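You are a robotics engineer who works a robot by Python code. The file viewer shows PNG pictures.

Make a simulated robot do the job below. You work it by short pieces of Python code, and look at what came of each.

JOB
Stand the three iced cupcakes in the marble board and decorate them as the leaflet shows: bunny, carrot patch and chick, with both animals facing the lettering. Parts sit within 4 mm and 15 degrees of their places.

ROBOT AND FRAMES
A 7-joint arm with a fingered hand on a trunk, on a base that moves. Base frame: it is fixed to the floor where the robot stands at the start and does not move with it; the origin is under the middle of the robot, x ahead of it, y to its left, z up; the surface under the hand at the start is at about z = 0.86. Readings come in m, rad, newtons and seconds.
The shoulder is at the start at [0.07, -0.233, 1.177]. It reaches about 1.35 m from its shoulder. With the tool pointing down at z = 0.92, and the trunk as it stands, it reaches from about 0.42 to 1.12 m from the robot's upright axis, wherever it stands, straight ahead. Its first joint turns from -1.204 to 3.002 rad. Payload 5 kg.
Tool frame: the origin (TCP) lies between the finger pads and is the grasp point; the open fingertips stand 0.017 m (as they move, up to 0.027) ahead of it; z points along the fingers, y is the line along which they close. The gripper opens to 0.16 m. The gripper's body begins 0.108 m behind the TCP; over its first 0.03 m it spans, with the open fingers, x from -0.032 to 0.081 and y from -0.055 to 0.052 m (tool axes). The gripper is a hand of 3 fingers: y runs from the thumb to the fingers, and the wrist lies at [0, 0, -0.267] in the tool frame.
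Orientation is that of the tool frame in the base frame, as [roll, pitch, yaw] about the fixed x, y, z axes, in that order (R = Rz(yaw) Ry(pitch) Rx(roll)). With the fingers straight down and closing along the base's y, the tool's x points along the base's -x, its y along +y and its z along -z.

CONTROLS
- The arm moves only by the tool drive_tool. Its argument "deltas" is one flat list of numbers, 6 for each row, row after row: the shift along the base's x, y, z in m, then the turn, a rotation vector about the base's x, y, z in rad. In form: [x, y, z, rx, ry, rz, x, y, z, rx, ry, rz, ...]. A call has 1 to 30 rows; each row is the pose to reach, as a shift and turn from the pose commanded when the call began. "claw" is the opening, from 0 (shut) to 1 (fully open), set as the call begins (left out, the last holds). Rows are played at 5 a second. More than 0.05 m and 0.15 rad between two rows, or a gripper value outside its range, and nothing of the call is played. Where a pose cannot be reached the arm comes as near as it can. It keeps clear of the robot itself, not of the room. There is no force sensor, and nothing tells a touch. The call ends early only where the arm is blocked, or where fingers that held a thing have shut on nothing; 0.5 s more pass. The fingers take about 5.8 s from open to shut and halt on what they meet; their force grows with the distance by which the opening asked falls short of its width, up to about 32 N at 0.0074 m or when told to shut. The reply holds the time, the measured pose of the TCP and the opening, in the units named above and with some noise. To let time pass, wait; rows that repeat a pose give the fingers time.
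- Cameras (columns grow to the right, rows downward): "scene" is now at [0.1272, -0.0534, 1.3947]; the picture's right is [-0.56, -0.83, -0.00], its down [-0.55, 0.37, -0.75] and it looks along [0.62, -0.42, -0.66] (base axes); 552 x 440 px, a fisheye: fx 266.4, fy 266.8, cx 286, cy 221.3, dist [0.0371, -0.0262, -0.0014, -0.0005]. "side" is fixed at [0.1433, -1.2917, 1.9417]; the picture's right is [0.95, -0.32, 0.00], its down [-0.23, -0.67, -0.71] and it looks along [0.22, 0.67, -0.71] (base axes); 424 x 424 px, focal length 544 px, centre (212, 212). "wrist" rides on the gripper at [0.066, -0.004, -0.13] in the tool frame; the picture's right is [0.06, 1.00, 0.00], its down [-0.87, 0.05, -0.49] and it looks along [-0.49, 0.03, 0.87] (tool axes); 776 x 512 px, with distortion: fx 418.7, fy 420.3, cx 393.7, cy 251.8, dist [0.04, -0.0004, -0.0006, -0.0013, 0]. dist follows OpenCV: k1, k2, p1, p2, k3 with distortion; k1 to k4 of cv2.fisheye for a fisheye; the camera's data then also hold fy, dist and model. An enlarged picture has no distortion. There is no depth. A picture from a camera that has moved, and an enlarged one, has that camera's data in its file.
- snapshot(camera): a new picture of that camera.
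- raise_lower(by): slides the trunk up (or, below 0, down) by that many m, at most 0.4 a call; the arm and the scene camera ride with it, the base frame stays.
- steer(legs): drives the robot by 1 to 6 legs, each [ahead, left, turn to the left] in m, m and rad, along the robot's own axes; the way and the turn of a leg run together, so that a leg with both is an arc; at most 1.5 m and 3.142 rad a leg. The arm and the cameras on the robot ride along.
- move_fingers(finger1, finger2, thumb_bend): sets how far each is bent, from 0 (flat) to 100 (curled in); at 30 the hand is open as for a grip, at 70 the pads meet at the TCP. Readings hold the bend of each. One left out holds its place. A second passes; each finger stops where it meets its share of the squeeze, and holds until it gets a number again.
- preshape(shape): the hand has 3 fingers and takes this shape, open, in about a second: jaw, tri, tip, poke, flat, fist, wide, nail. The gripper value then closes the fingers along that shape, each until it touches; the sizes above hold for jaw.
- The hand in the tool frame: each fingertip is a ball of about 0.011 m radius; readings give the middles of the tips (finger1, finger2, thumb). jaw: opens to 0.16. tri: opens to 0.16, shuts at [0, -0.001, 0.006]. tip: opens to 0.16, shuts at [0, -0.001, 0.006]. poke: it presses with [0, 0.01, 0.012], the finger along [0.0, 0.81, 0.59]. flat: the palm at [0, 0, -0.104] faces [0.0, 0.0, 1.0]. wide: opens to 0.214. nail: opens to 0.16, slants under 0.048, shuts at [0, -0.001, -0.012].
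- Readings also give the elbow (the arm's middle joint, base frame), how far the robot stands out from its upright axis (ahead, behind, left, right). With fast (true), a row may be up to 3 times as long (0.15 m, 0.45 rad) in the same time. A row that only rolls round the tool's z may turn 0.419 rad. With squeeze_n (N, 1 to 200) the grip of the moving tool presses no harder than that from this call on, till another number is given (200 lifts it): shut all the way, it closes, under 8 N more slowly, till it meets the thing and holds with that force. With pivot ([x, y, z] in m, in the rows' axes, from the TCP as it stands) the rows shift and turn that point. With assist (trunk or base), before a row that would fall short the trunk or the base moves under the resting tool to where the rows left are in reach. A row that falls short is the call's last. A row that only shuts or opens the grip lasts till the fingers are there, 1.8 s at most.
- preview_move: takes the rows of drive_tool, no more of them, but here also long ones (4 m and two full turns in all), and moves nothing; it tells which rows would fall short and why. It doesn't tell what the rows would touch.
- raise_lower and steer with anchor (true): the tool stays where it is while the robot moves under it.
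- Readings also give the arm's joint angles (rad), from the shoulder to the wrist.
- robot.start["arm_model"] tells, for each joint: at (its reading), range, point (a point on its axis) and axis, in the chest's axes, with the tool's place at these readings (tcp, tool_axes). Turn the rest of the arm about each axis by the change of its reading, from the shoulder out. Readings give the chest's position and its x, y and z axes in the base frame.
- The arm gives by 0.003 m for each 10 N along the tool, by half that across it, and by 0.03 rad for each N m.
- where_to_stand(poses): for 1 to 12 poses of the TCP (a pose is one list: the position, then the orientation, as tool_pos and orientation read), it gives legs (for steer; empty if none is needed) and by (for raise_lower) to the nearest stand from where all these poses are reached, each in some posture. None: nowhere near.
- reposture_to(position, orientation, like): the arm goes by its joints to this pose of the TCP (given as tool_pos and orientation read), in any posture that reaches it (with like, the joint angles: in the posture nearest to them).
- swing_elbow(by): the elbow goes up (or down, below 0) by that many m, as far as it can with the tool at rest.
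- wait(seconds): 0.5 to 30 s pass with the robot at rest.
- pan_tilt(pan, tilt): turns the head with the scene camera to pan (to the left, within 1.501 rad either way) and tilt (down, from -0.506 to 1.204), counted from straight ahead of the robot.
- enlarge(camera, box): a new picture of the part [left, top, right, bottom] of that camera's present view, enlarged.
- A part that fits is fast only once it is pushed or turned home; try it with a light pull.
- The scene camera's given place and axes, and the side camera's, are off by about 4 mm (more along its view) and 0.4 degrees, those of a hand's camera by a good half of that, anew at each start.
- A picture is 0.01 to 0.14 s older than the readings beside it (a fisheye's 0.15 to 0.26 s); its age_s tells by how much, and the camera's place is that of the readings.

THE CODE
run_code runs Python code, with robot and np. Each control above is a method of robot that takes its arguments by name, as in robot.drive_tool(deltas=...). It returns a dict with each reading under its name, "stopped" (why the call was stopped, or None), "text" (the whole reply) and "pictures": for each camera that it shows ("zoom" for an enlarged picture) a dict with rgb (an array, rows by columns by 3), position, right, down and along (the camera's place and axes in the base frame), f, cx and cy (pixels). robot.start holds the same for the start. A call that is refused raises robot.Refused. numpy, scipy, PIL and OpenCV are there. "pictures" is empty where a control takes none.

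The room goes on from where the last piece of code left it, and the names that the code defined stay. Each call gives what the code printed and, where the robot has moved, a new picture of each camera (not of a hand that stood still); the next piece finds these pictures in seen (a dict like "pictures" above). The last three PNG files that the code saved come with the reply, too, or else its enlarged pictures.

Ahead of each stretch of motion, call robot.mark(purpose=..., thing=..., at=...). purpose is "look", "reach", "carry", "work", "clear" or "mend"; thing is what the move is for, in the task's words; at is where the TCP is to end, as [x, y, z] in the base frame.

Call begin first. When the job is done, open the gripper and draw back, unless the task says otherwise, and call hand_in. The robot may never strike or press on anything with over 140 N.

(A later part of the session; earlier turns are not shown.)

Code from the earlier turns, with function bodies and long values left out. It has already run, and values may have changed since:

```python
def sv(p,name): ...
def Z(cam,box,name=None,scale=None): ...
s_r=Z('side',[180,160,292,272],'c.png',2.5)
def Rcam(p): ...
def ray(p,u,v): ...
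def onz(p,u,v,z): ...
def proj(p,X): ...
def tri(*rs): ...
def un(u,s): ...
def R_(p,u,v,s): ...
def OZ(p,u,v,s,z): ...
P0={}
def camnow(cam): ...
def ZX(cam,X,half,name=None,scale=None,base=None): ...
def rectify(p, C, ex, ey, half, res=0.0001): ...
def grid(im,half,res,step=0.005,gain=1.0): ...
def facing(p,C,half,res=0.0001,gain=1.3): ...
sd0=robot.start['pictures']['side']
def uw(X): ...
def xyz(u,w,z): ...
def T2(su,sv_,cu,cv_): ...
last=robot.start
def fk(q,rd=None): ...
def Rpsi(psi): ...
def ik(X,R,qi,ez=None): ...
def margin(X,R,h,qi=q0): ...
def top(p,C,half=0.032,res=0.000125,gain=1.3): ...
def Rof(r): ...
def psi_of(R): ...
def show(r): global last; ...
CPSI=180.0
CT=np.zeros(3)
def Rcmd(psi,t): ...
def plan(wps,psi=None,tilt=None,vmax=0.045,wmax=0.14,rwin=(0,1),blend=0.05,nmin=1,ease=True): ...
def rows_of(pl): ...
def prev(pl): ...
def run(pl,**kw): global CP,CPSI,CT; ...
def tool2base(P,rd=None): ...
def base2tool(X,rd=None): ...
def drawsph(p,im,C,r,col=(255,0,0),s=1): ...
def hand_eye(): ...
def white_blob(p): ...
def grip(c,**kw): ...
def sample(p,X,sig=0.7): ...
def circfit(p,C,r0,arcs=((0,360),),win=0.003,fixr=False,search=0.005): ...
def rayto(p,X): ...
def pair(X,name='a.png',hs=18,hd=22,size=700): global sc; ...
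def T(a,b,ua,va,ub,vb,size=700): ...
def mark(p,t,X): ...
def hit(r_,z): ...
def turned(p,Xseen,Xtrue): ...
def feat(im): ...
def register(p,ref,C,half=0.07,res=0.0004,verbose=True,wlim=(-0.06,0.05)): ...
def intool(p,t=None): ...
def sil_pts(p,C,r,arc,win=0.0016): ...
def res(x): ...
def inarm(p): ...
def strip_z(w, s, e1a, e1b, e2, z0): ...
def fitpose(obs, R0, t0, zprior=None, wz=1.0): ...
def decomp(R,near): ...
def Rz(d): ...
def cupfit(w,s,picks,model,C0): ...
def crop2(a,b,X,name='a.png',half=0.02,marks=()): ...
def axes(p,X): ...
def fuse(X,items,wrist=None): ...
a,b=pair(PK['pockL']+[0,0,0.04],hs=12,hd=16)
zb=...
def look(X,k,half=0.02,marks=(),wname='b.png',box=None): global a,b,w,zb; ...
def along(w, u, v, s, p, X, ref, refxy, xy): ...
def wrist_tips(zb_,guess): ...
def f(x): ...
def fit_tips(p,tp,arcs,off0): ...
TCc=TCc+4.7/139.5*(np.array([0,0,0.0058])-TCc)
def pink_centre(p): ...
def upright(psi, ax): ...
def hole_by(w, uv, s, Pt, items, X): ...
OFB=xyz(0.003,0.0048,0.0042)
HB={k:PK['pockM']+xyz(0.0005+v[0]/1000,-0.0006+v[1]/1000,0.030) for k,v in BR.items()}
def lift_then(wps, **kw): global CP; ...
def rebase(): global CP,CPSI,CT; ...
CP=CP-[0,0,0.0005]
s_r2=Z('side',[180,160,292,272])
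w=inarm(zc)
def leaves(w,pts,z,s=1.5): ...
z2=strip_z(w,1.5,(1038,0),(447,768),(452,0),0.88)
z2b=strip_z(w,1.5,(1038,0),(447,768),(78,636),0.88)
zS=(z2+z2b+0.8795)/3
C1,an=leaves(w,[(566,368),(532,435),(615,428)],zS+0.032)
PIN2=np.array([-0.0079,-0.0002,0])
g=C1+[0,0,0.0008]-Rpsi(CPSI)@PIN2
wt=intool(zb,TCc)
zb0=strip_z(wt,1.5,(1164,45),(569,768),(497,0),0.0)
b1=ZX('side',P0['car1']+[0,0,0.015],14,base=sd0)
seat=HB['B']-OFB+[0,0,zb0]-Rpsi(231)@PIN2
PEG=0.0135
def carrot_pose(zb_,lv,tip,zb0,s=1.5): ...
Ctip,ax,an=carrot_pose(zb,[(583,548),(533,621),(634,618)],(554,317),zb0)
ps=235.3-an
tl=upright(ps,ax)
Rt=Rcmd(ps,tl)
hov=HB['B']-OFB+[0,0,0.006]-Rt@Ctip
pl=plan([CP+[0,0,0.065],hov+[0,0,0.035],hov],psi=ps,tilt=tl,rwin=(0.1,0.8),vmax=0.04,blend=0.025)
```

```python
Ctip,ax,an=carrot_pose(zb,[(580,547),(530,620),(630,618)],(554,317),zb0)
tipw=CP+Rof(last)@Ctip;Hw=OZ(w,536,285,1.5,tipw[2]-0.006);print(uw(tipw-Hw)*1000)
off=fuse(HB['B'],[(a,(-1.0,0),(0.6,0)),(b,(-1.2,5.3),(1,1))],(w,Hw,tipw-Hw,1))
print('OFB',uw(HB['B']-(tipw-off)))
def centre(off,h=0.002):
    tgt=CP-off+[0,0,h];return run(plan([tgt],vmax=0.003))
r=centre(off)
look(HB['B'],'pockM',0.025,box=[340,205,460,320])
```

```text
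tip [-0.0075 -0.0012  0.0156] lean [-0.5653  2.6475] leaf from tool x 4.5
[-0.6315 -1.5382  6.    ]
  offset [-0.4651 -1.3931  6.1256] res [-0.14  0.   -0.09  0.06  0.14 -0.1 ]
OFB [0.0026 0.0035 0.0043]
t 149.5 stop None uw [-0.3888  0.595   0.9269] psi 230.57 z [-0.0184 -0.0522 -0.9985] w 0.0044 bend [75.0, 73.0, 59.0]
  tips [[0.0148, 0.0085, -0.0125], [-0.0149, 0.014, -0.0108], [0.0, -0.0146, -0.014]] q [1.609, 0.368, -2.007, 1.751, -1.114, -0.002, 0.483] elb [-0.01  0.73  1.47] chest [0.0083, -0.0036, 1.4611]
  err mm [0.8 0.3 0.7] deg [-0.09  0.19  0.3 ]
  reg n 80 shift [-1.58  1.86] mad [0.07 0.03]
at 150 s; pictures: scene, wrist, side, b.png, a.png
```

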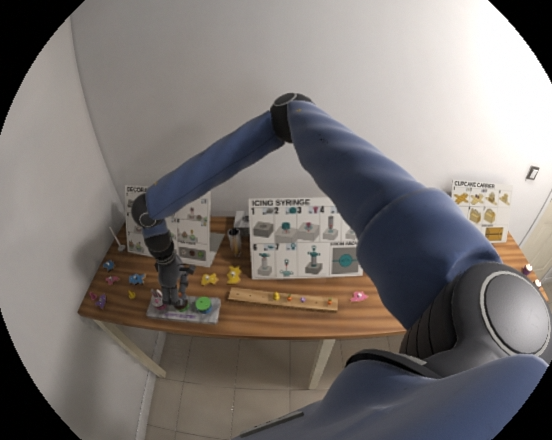

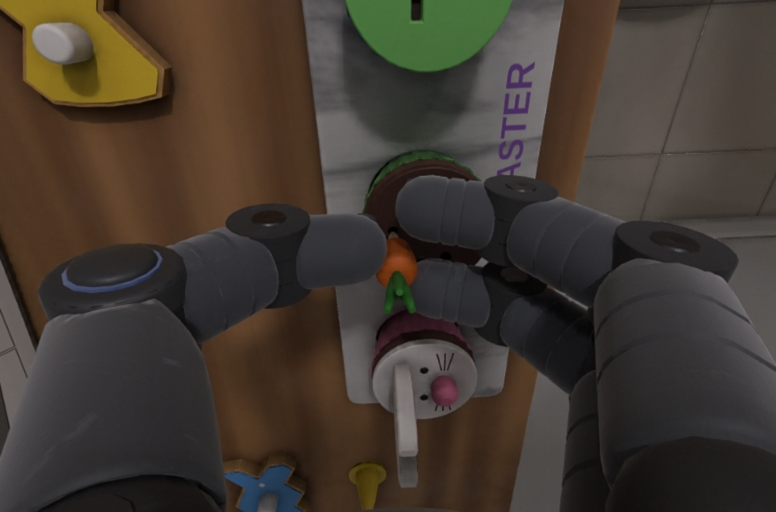

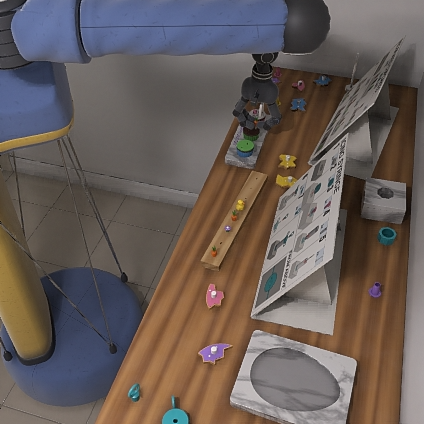

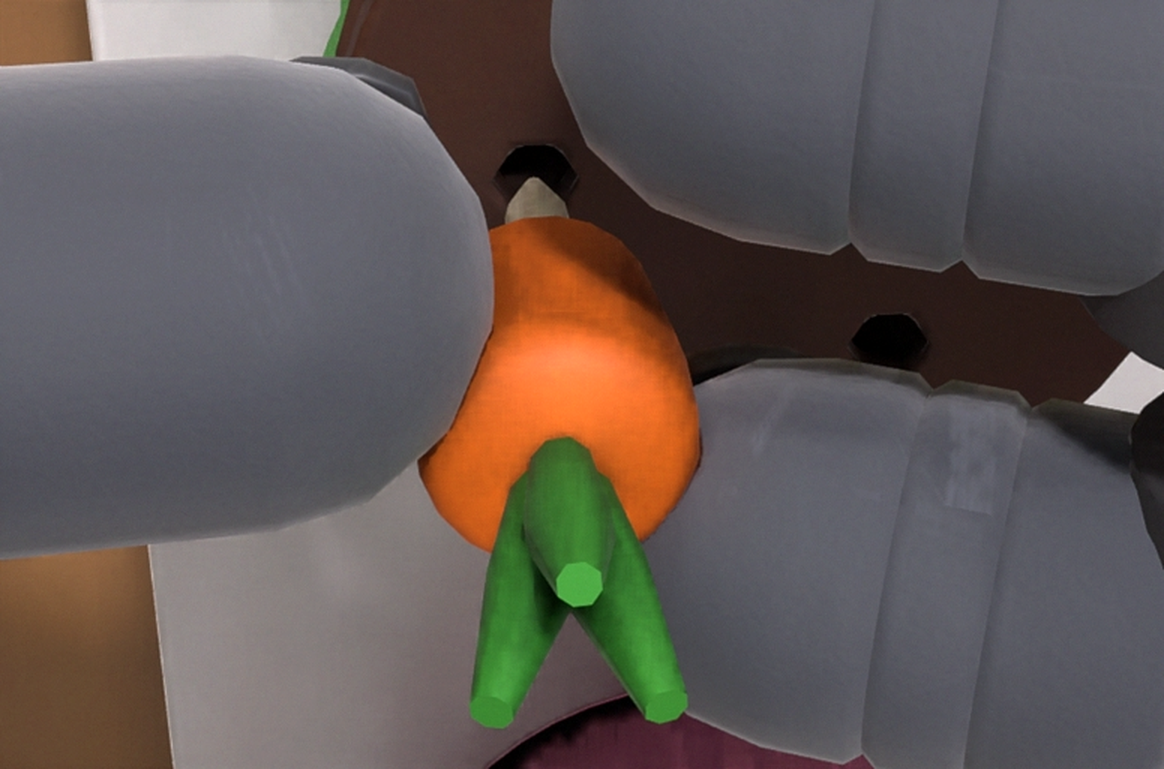

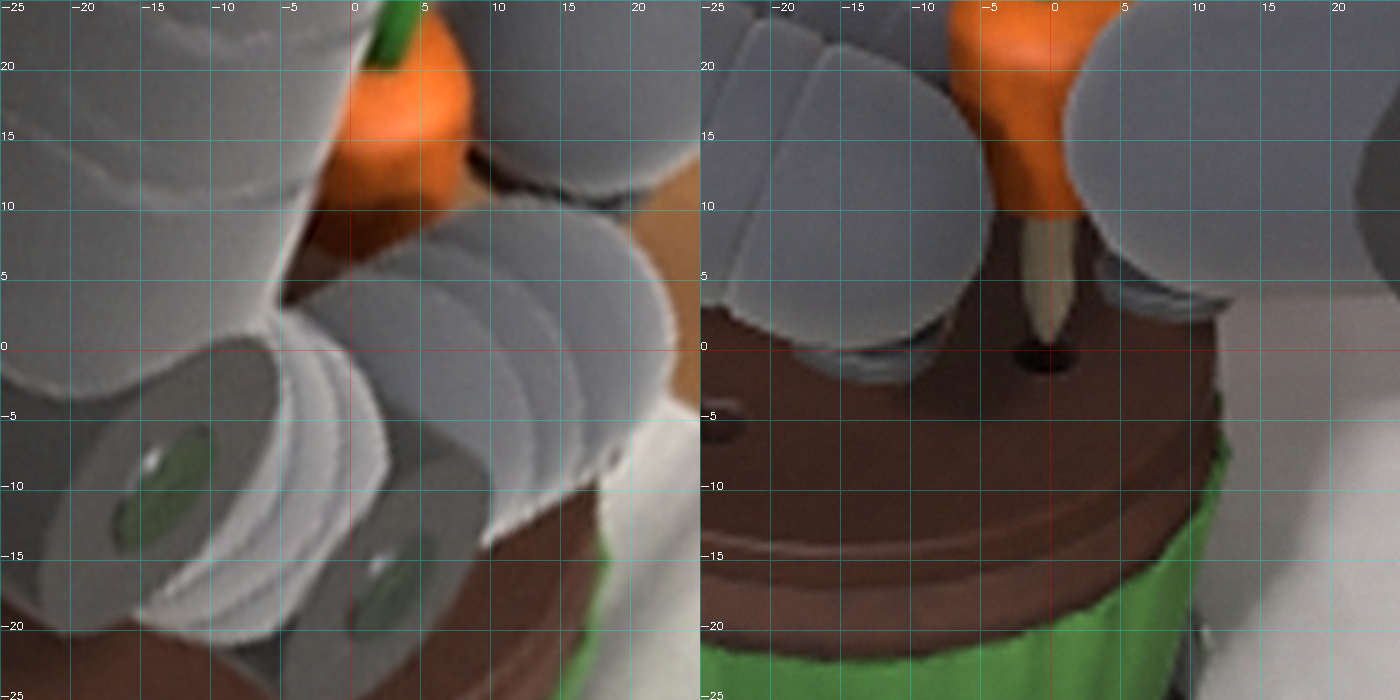

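```python
def push(d,dz,thing):
    mark('work',thing,CP+d-[0,0,dz])
    return run(plan([CP+d-[0,0,0.002],CP+d-[0,0,dz]],vmax=0.004,blend=0.001))
r=push(xyz(-0.0006,-0.0002,0),0.017,'first carrot')
look(HB['B'],'pockM',0.03,box=[340,205,460,320])
```

```text
t 151.5 stop None uw [-0.3894  0.5951  0.9104] psi 230.57 z [-0.0184 -0.0522 -0.9985] w 0.0046 bend [75.0, 73.0, 59.0]
  tips [[0.0148, 0.0085, -0.0125], [-0.0149, 0.014, -0.0108], [0.0, -0.0146, -0.014]] q [1.588, 0.363, -2.014, 1.731, -1.101, -0.016, 0.469] elb [-0.02  0.73  1.46] chest [0.0082, -0.0034, 1.4611]
  err mm [0.8 0.6 1.2] deg [-0.09  0.19  0.3 ]
  reg n 78 shift [-1.66  1.75] mad [0.08 0.03]
at 152 s; pictures: scene, wrist, side, b.png, a.png
```

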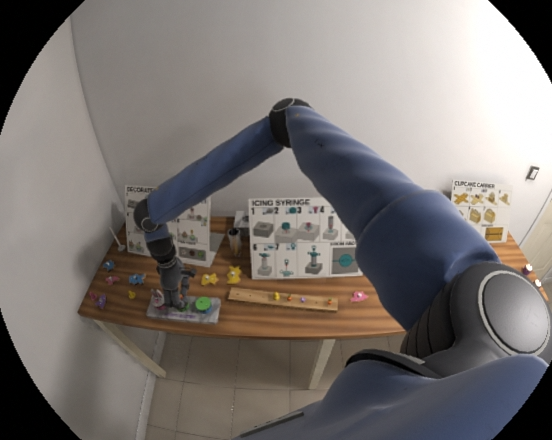

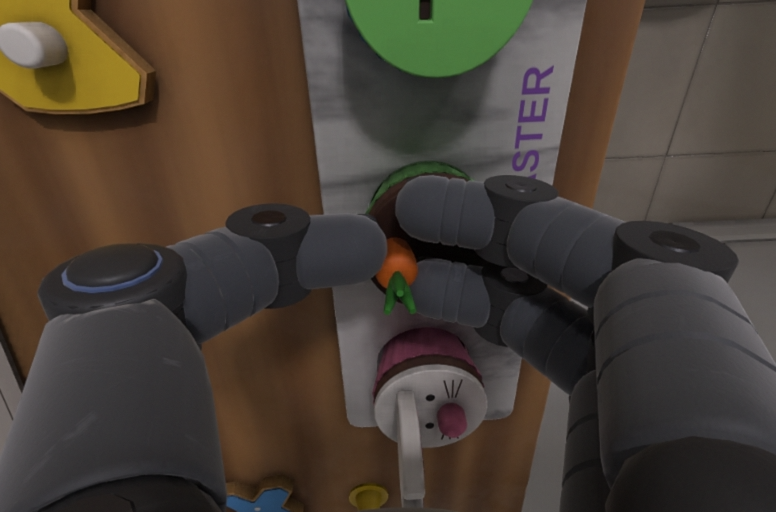

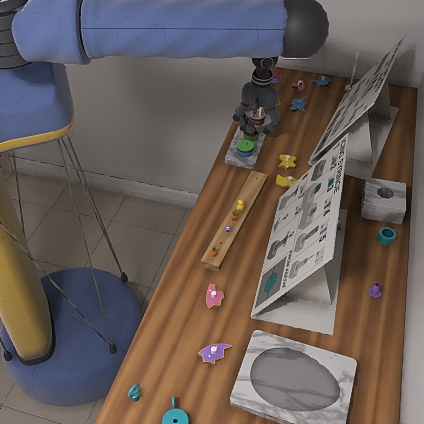

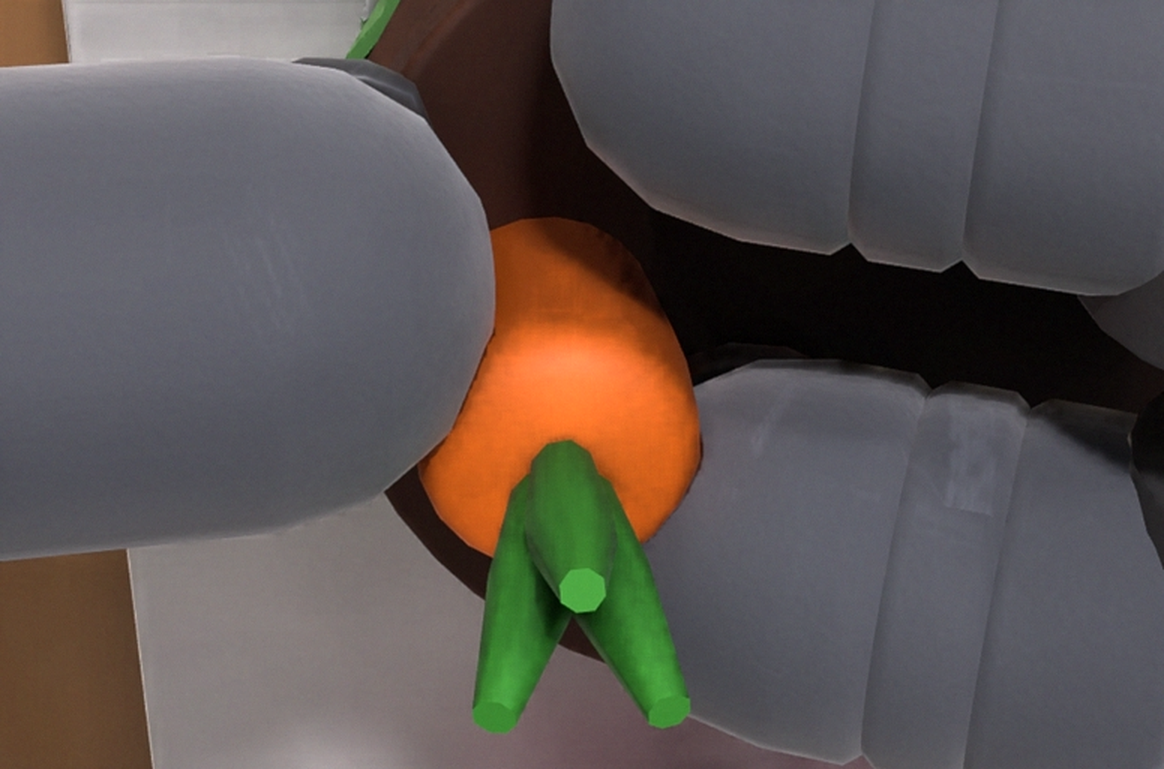

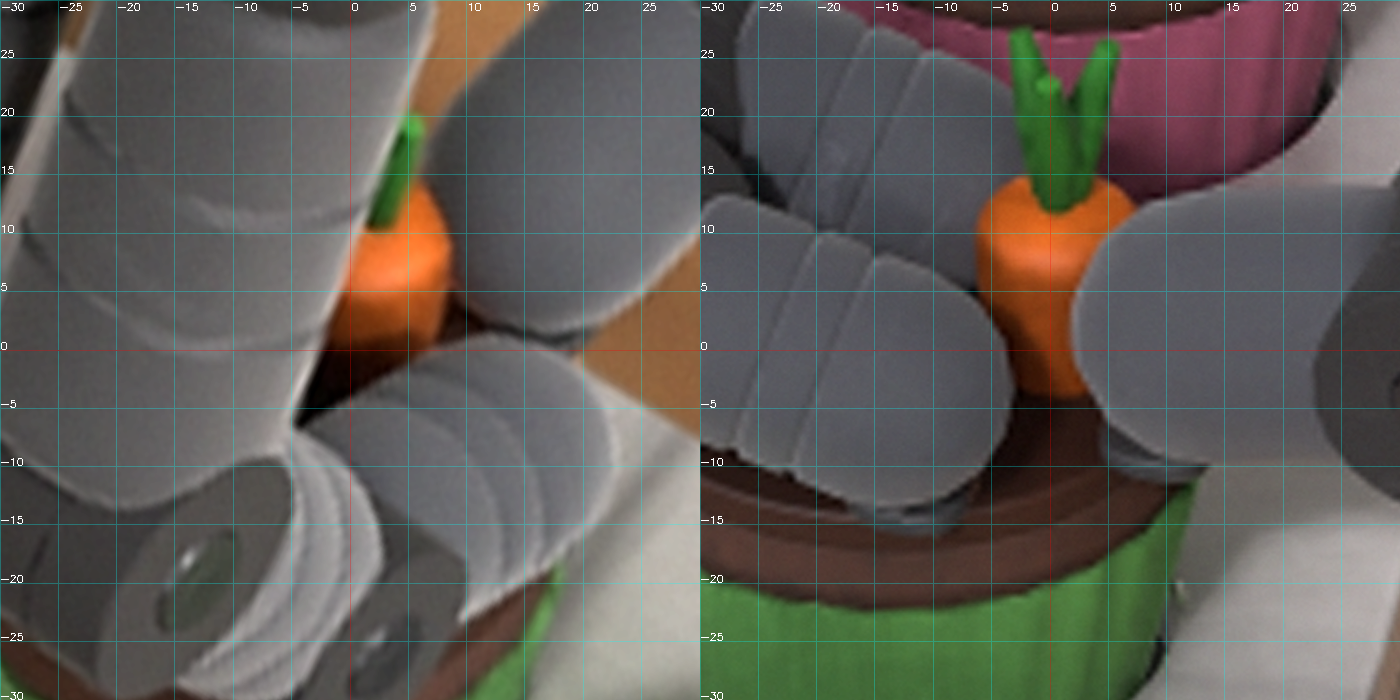

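```python
def blob(p,X,cond,rad=25):
    u,v=proj(p,X)[0];rgb=p['rgb'].astype(int);m=cond(rgb[...,0],rgb[...,1],rgb[...,2]);yy,xx=np.indices(m.shape);m&=(xx-u)**2+(yy-v)**2<rad**2
    return onz(p,xx[m].mean(),yy[m].mean(),X[2])
orange=lambda r_,g_,b_:(r_>1.9*g_)&(r_>120)
SH={k:blob(s_r2,P0[k],orange)-blob(s_r,P0[k],orange) for k in ('car1','car2','car3')};print({k:uw(v) for k,v in SH.items()})
OFS=P0['car1']+SH['car1']-C1;OFS[2]=0;print(uw(OFS))
def release(thing,c=0.125):
    mark('clear',thing,CP+[0,0,0.05]);return grip(c)
r=release('first carrot')
C2=P0['car2']+SH['car2']-OFS;C2[2]=0.8795;ps=235.3-10
g=C2+[0,0,0.0015]-Rpsi(ps)@PIN2
mark('reach','second carrot',g)
pl=plan([CP+[0,0,0.07],g+[0,0,0.09],g+[0,0,0.026]],psi=ps,tilt=[0,0,0],rwin=(0.2,0.8),vmax=0.045,blend=0.022);prev(pl)
r=run(pl)
look(P0['car2']+SH['car2']+[0,0,0.01],None,0.045)
```

```text
{'car1': array([-0.0041,  0.0028,  0.    ]), 'car2': array([-0.0042,  0.0018,  0.    ]), 'car3': array([-0.0048,  0.0007,  0.    ])}
[0.0018 0.0039 0.    ]
t 152.7 stop None uw [-0.3893  0.5951  0.9103] psi 230.57 z [-0.0184 -0.0522 -0.9985] w 0.0192 bend [71.0, 70.0, 55.0]
  tips [[0.0156, 0.0197, -0.0115], [-0.0151, 0.0207, -0.0104], [-0.0011, -0.0227, -0.0136]] q [1.588, 0.363, -2.014, 1.731, -1.101, -0.016, 0.469] elb [-0.02  0.73  1.46] chest [0.0083, -0.0035, 1.4611]
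  err mm [0.9 0.6 1.1] deg [-0.09  0.19  0.3 ]
15 rows; every row is in reach
fingertips at the last pose, as now bent (base frame): [[0.493, -0.338, 0.92], [0.514, -0.316, 0.919], [0.534, -0.358, 0.921]]
t 156.2 stop None uw [-0.0136  0.62    0.9074] psi 225.53 z [-0.0046 -0.0029 -1.    ] w 0.0191 bend [71.0, 70.0, 56.0]
  tips [[0.0156, 0.0197, -0.0115], [-0.0151, 0.0207, -0.0104], [-0.0001, -0.0223, -0.0135]] q [1.639, 1.026, -2.171, 2.225, -1.105, -0.293, 0.321] elb [0.35 0.72 1.46] chest [0.0052, -0.007, 1.4605]
  err mm [ 0.8 -0.5  0.4] deg [-0.16  0.26  0.23]
at 156 s; pictures: scene, wrist, side, b.png, a.png
```

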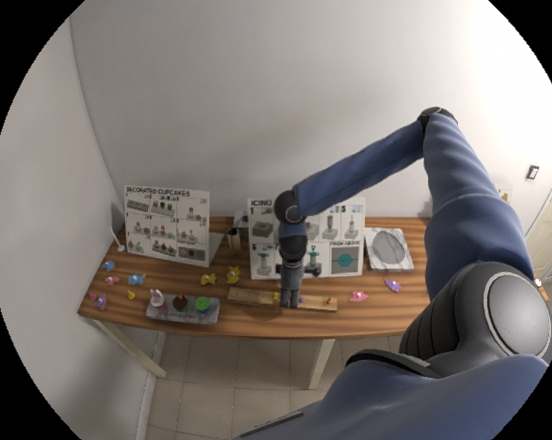

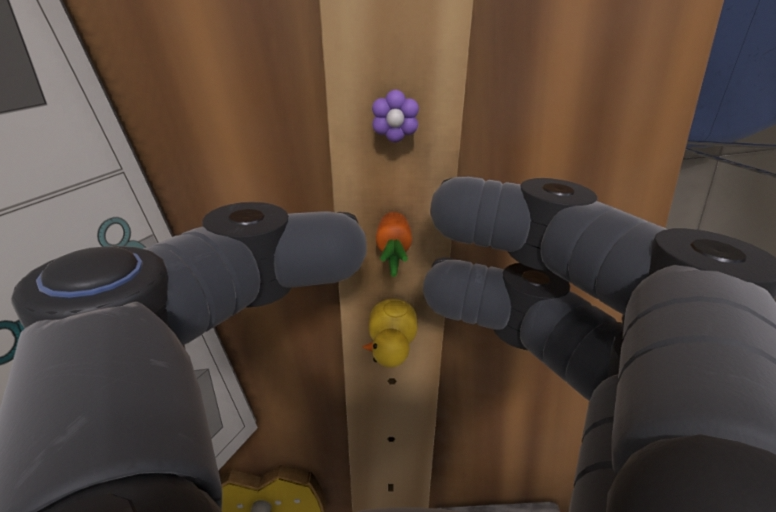

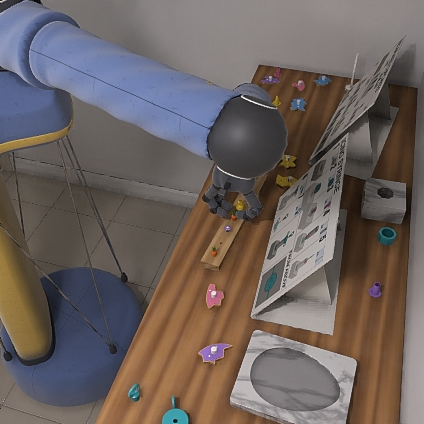

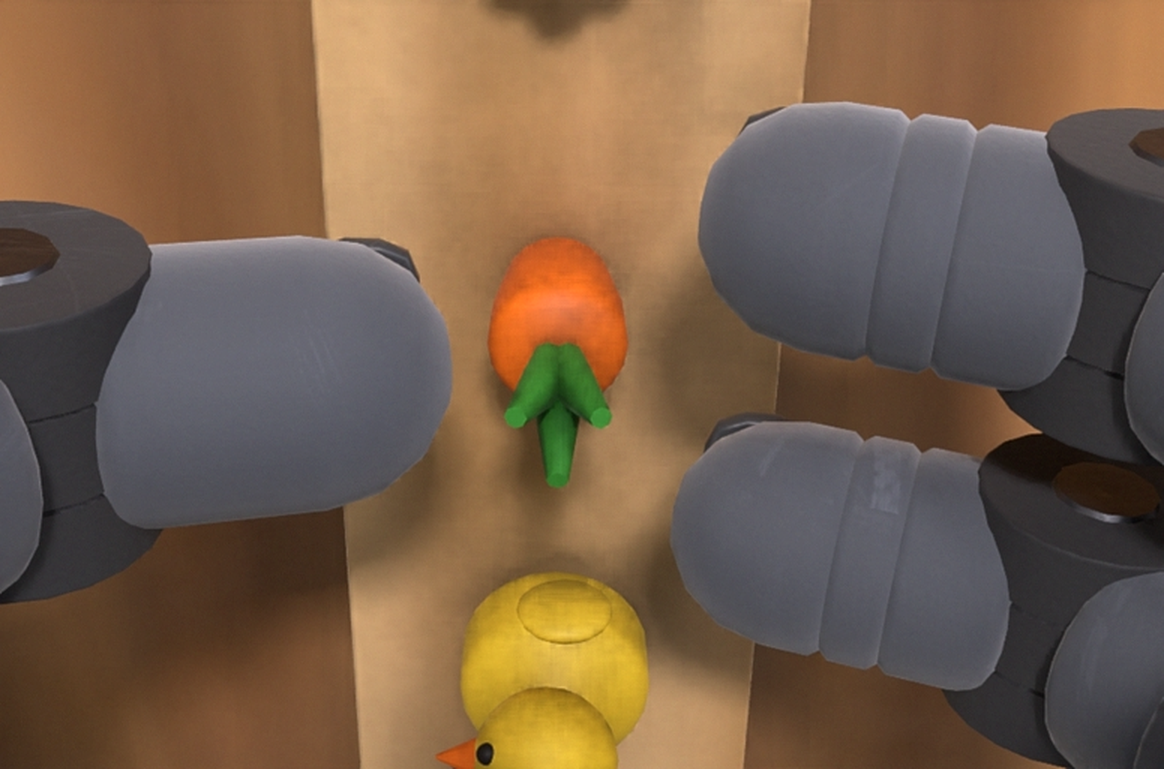

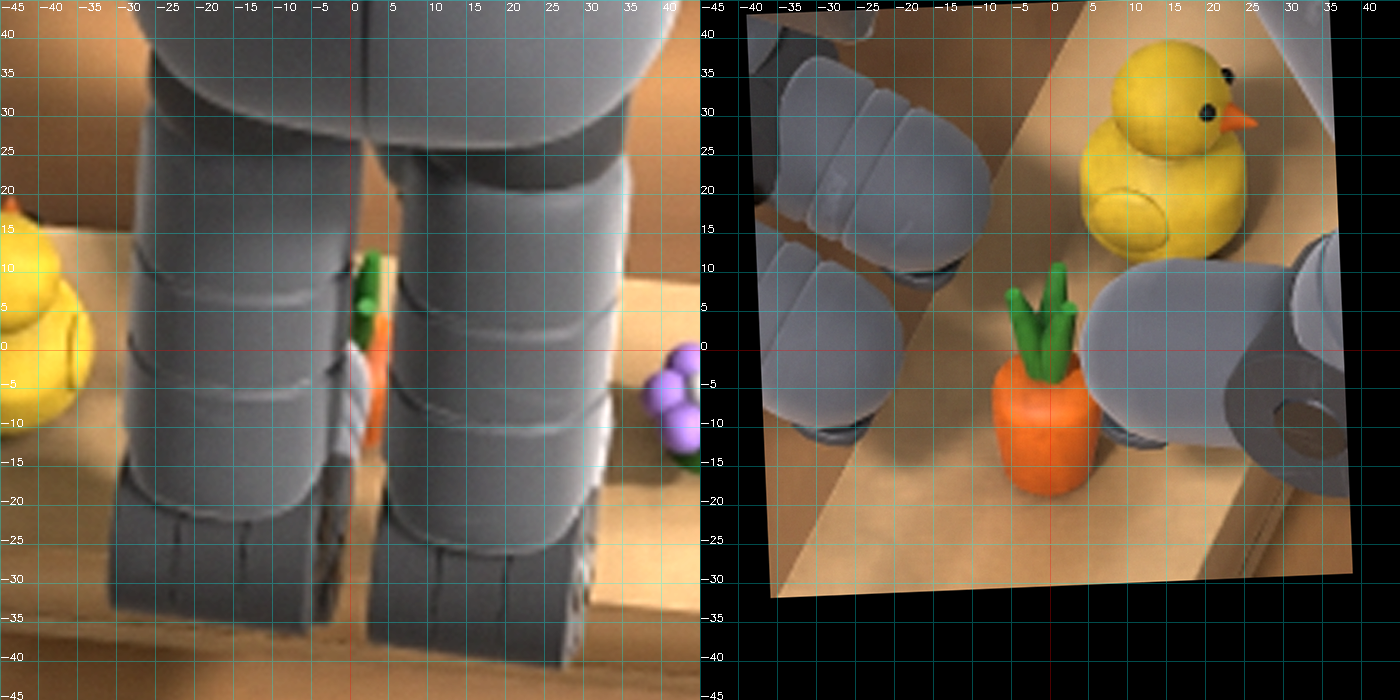

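```python
import inspect
print(CP,CPSI,CT,uw(CP))
```

```text
[ 0.5183 -0.3414  0.907 ] 225.3 [0. 0. 0.] [-0.0144  0.6205  0.907 ]
at 156 s; pictures: none, as the robot has not moved
```

```python
zS=strip_z(w,1.5,(312,0),(361,768),(811,0),0.88); print(zS, strip_z(w,1.5,(312,0),(361,768),(744,768),0.88))
zS=(zS+0.8795)/2
C2,an=leaves(w,[(515,418),(600,417),(557,479)],zS+0.032); print(C2,uw(C2),an)
print('pin now',uw(CP+Rpsi(CPSI)@PIN2))
print(P0['car2'],SH['car2'],OFS, uw(P0['car2']+np.r_[SH['car2'][:2],0]-np.r_[OFS[:2],0]))
look(P0['car2']+np.r_[SH['car2'][:2],0],None,0.04)
```

```text
0.8787171670859756 0.8796707457128572
[ 0.5257 -0.335   0.9111] [-0.0239  0.6229  0.9111] 53.93614297221308
pin now [-0.0221  0.6221  0.907 ]
[ 0.5223 -0.3421  0.8956] [0.0039 0.0024 0.    ] [ 0.0021 -0.0037  0.    ] [-0.0221  0.6221  0.8956]
at 156 s; pictures: b.png, a.png
```

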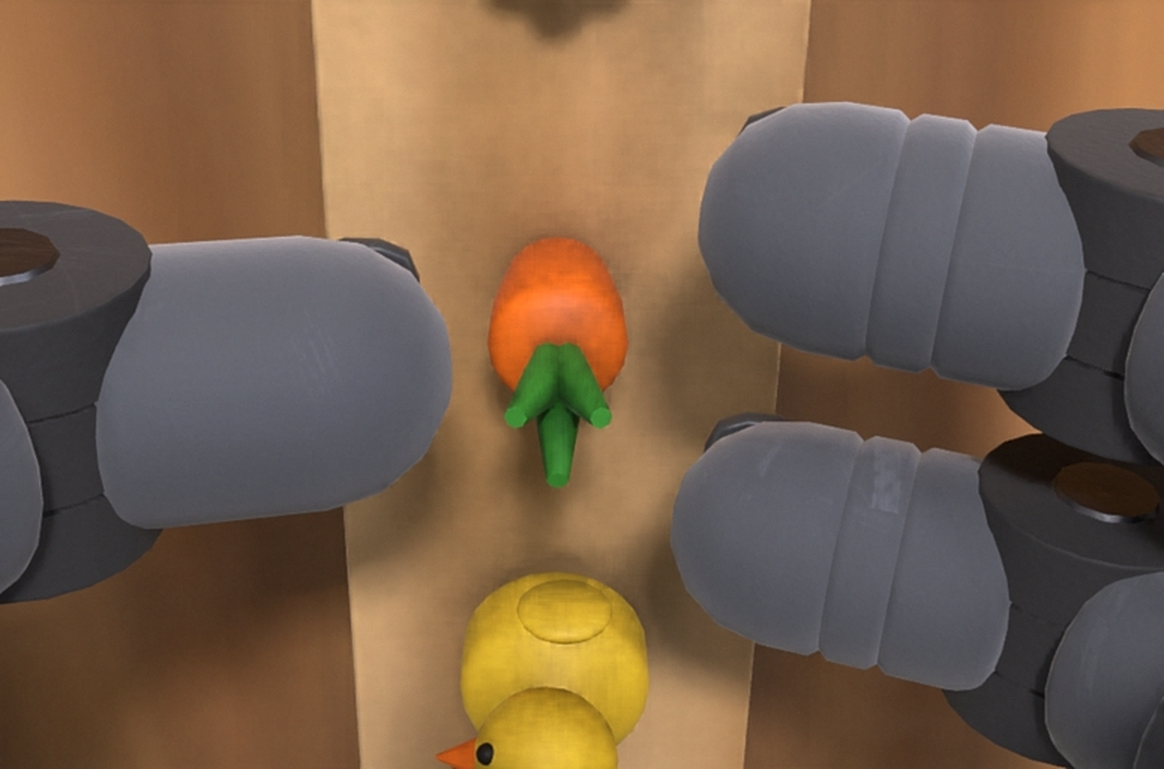

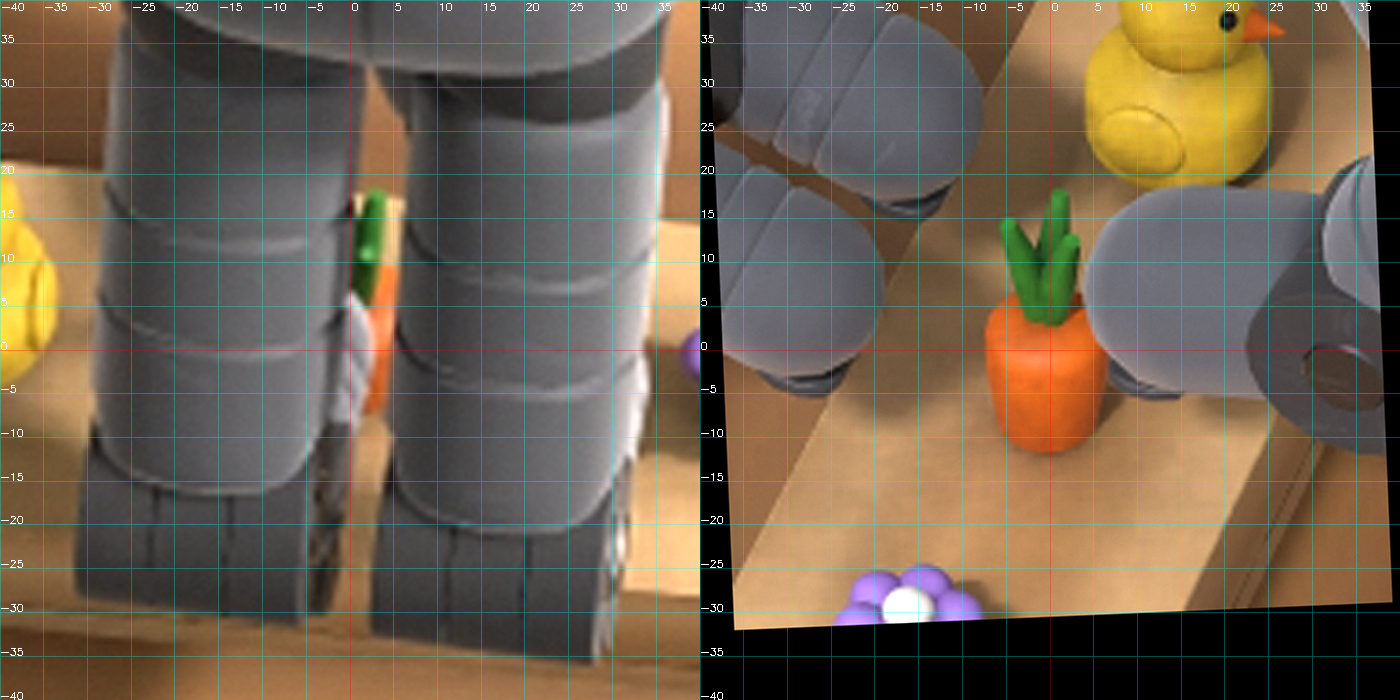

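```python
print(PIN2, uw(OZ(w,558,237,1.5,zS)), uw(OZ(w,558,339,1.5,zS+0.016)))
g=np.r_[C2[:2],zS+0.0012]+xyz(0.0004,-0.0002,0)-Rpsi(CPSI)@PIN2
print(uw(g))
mark('reach','second carrot',g)
r=run(plan([np.r_[g[:2],CP[2]-0.006],g],vmax=0.008,blend=0.003))
look(P0['car2']+np.r_[SH['car2'][:2],0],None,0.04)
```

```text
[-0.0079 -0.0002  0.    ] [-0.0186  0.6222  0.8791] [-0.0223  0.6226  0.8951]
[-0.0158  0.6211  0.8803]
t 157.8 stop None uw [-0.0159  0.6222  0.8807] psi 225.64 z [-0.0054 -0.0017 -1.    ] w 0.0191 bend [71.0, 70.0, 56.0]
  tips [[0.0156, 0.0197, -0.0115], [-0.0151, 0.0207, -0.0104], [-0.0001, -0.0223, -0.0135]] q [1.592, 1.012, -2.173, 2.189, -1.068, -0.321, 0.295] elb [0.35 0.72 1.45] chest [0.0056, -0.0067, 1.4605]
  err mm [-0.2  1.1  0.4] deg [-0.1   0.31  0.34]
at 158 s; pictures: scene, wrist, side, b.png, a.png
```

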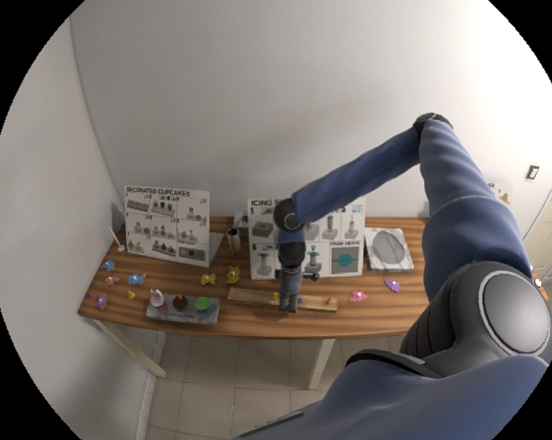

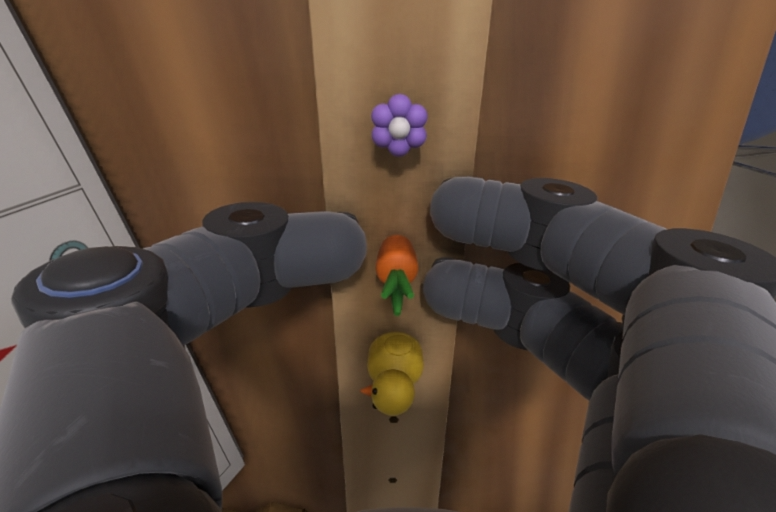

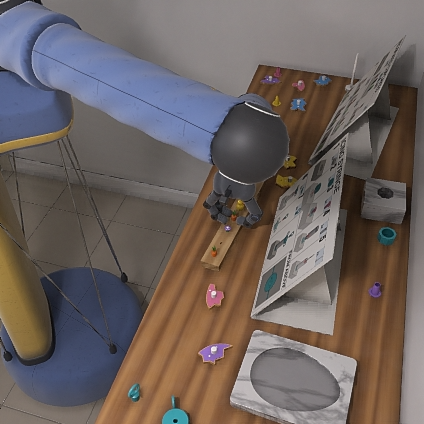

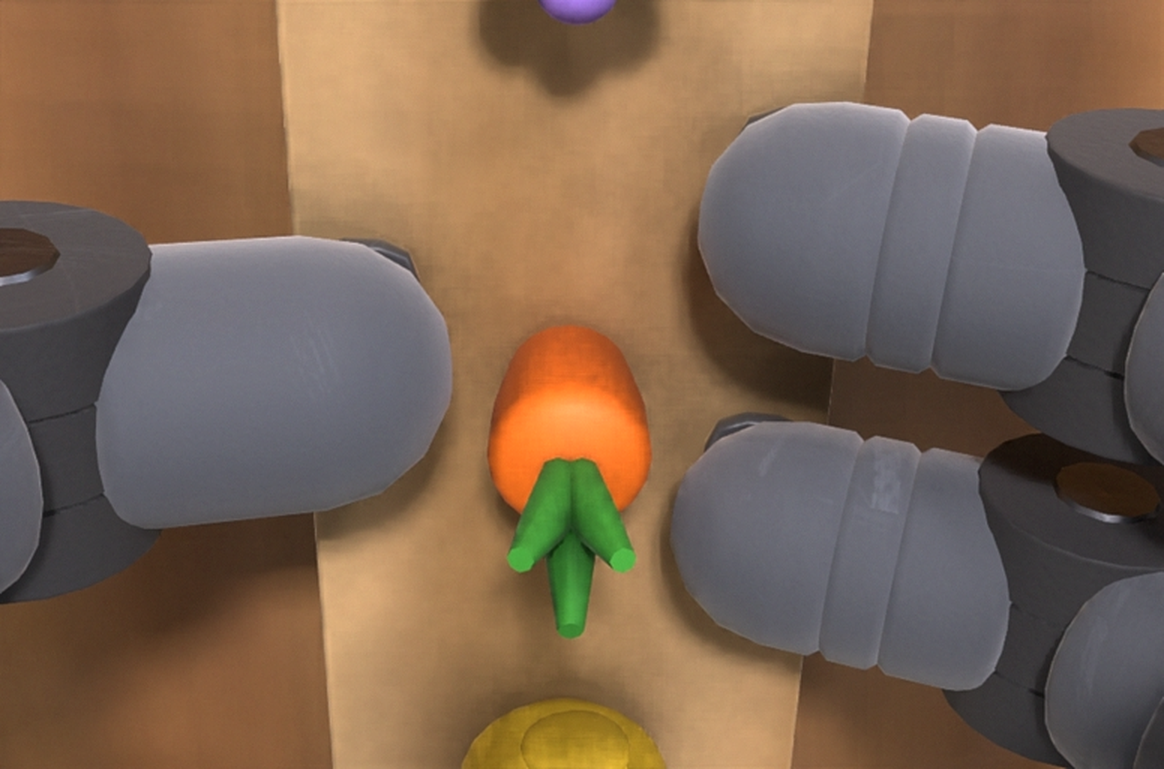

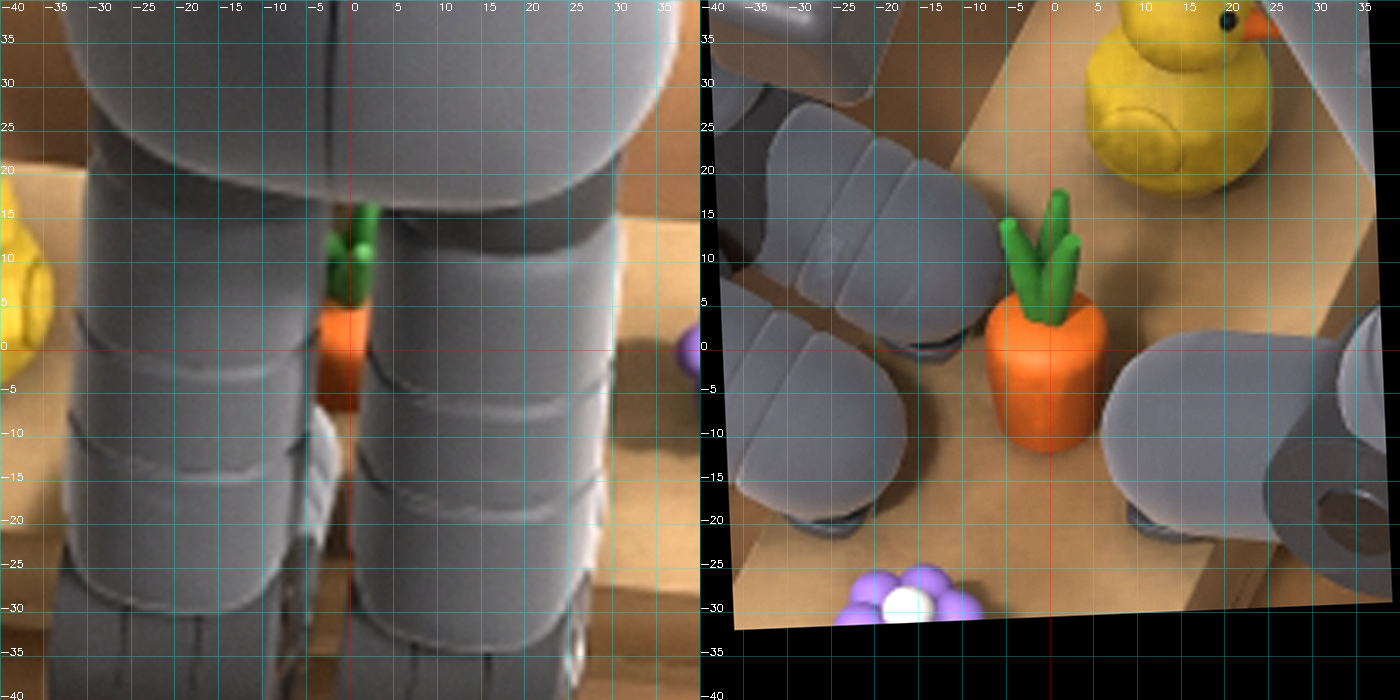

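```python
wt=intool(zb,TCc)
zb0=np.mean([strip_z(wt,1.5,(276,0),(333,768),(873,0),0.002),strip_z(wt,1.5,(276,0),(333,768),(791,768),0.002)]);print(zb0)
L=np.array([OZ(wt,u,v,1.5,zb0-0.032) for u,v in [(520,559),(623,560),(570,629)]]);print(L.mean(0))
print(OZ(wt,569,453,1.5,zb0-0.016))
print('thumb',OZ(wt,320,372,1.5,-0.0135),'f2',OZ(wt,790,537,1.5,-0.0104))
```

```text
0.002194003788646842
[-0.007   0.0002 -0.0298]
[-0.0053  0.     -0.0138]
thumb [ 0.0009 -0.0207 -0.0135] f2 [-0.0149  0.0202 -0.0104]
at 158 s; pictures: none, as the robot has not moved
```

```python
r=grip(0,squeeze_n=4)
mark('carry','second carrot',HB['FL']-OFB+[0,0,0.005])
b0=CP.copy()
r=run([(b0+[0,0,d],CPSI,CT) for d in (0.002,0.0045,0.007,0.010,0.013,0.017)])
look(P0['car2']+np.r_[SH['car2'][:2],0],None,0.04)
```

```text
t 159.0 stop None uw [-0.0155  0.6225  0.8804] psi 225.64 z [-0.0063 -0.0015 -1.    ] w 0.0049 bend [74.0, 73.0, 59.0]
  tips [[0.0151, 0.0101, -0.0122], [-0.0146, 0.0142, -0.0113], [0.0007, -0.0138, -0.0129]] q [1.592, 1.014, -2.173, 2.189, -1.068, -0.321, 0.293] elb [0.35 0.72 1.45] chest [0.0055, -0.0067, 1.4605]
  err mm [0.2 1.4 0.1] deg [-0.09  0.36  0.34]
t 160.7 stop None uw [-0.0153  0.6212  0.8977] psi 225.53 z [-0.0042 -0.0009 -1.    ] w 0.003 bend [75.0, 74.0, 60.0]
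  tips [[0.0149, 0.0093, -0.0118], [-0.0148, 0.0102, -0.0134], [-0.0006, -0.0144, -0.0151]] q [1.613, 1.025, -2.161, 2.211, -1.096, -0.305, 0.309] elb [0.35 0.72 1.45] chest [0.0054, -0.0069, 1.4605]
  err mm [0.5 0.1 0.4] deg [-0.05  0.24  0.23]
at 161 s; pictures: scene, wrist, side, b.png, a.png
```

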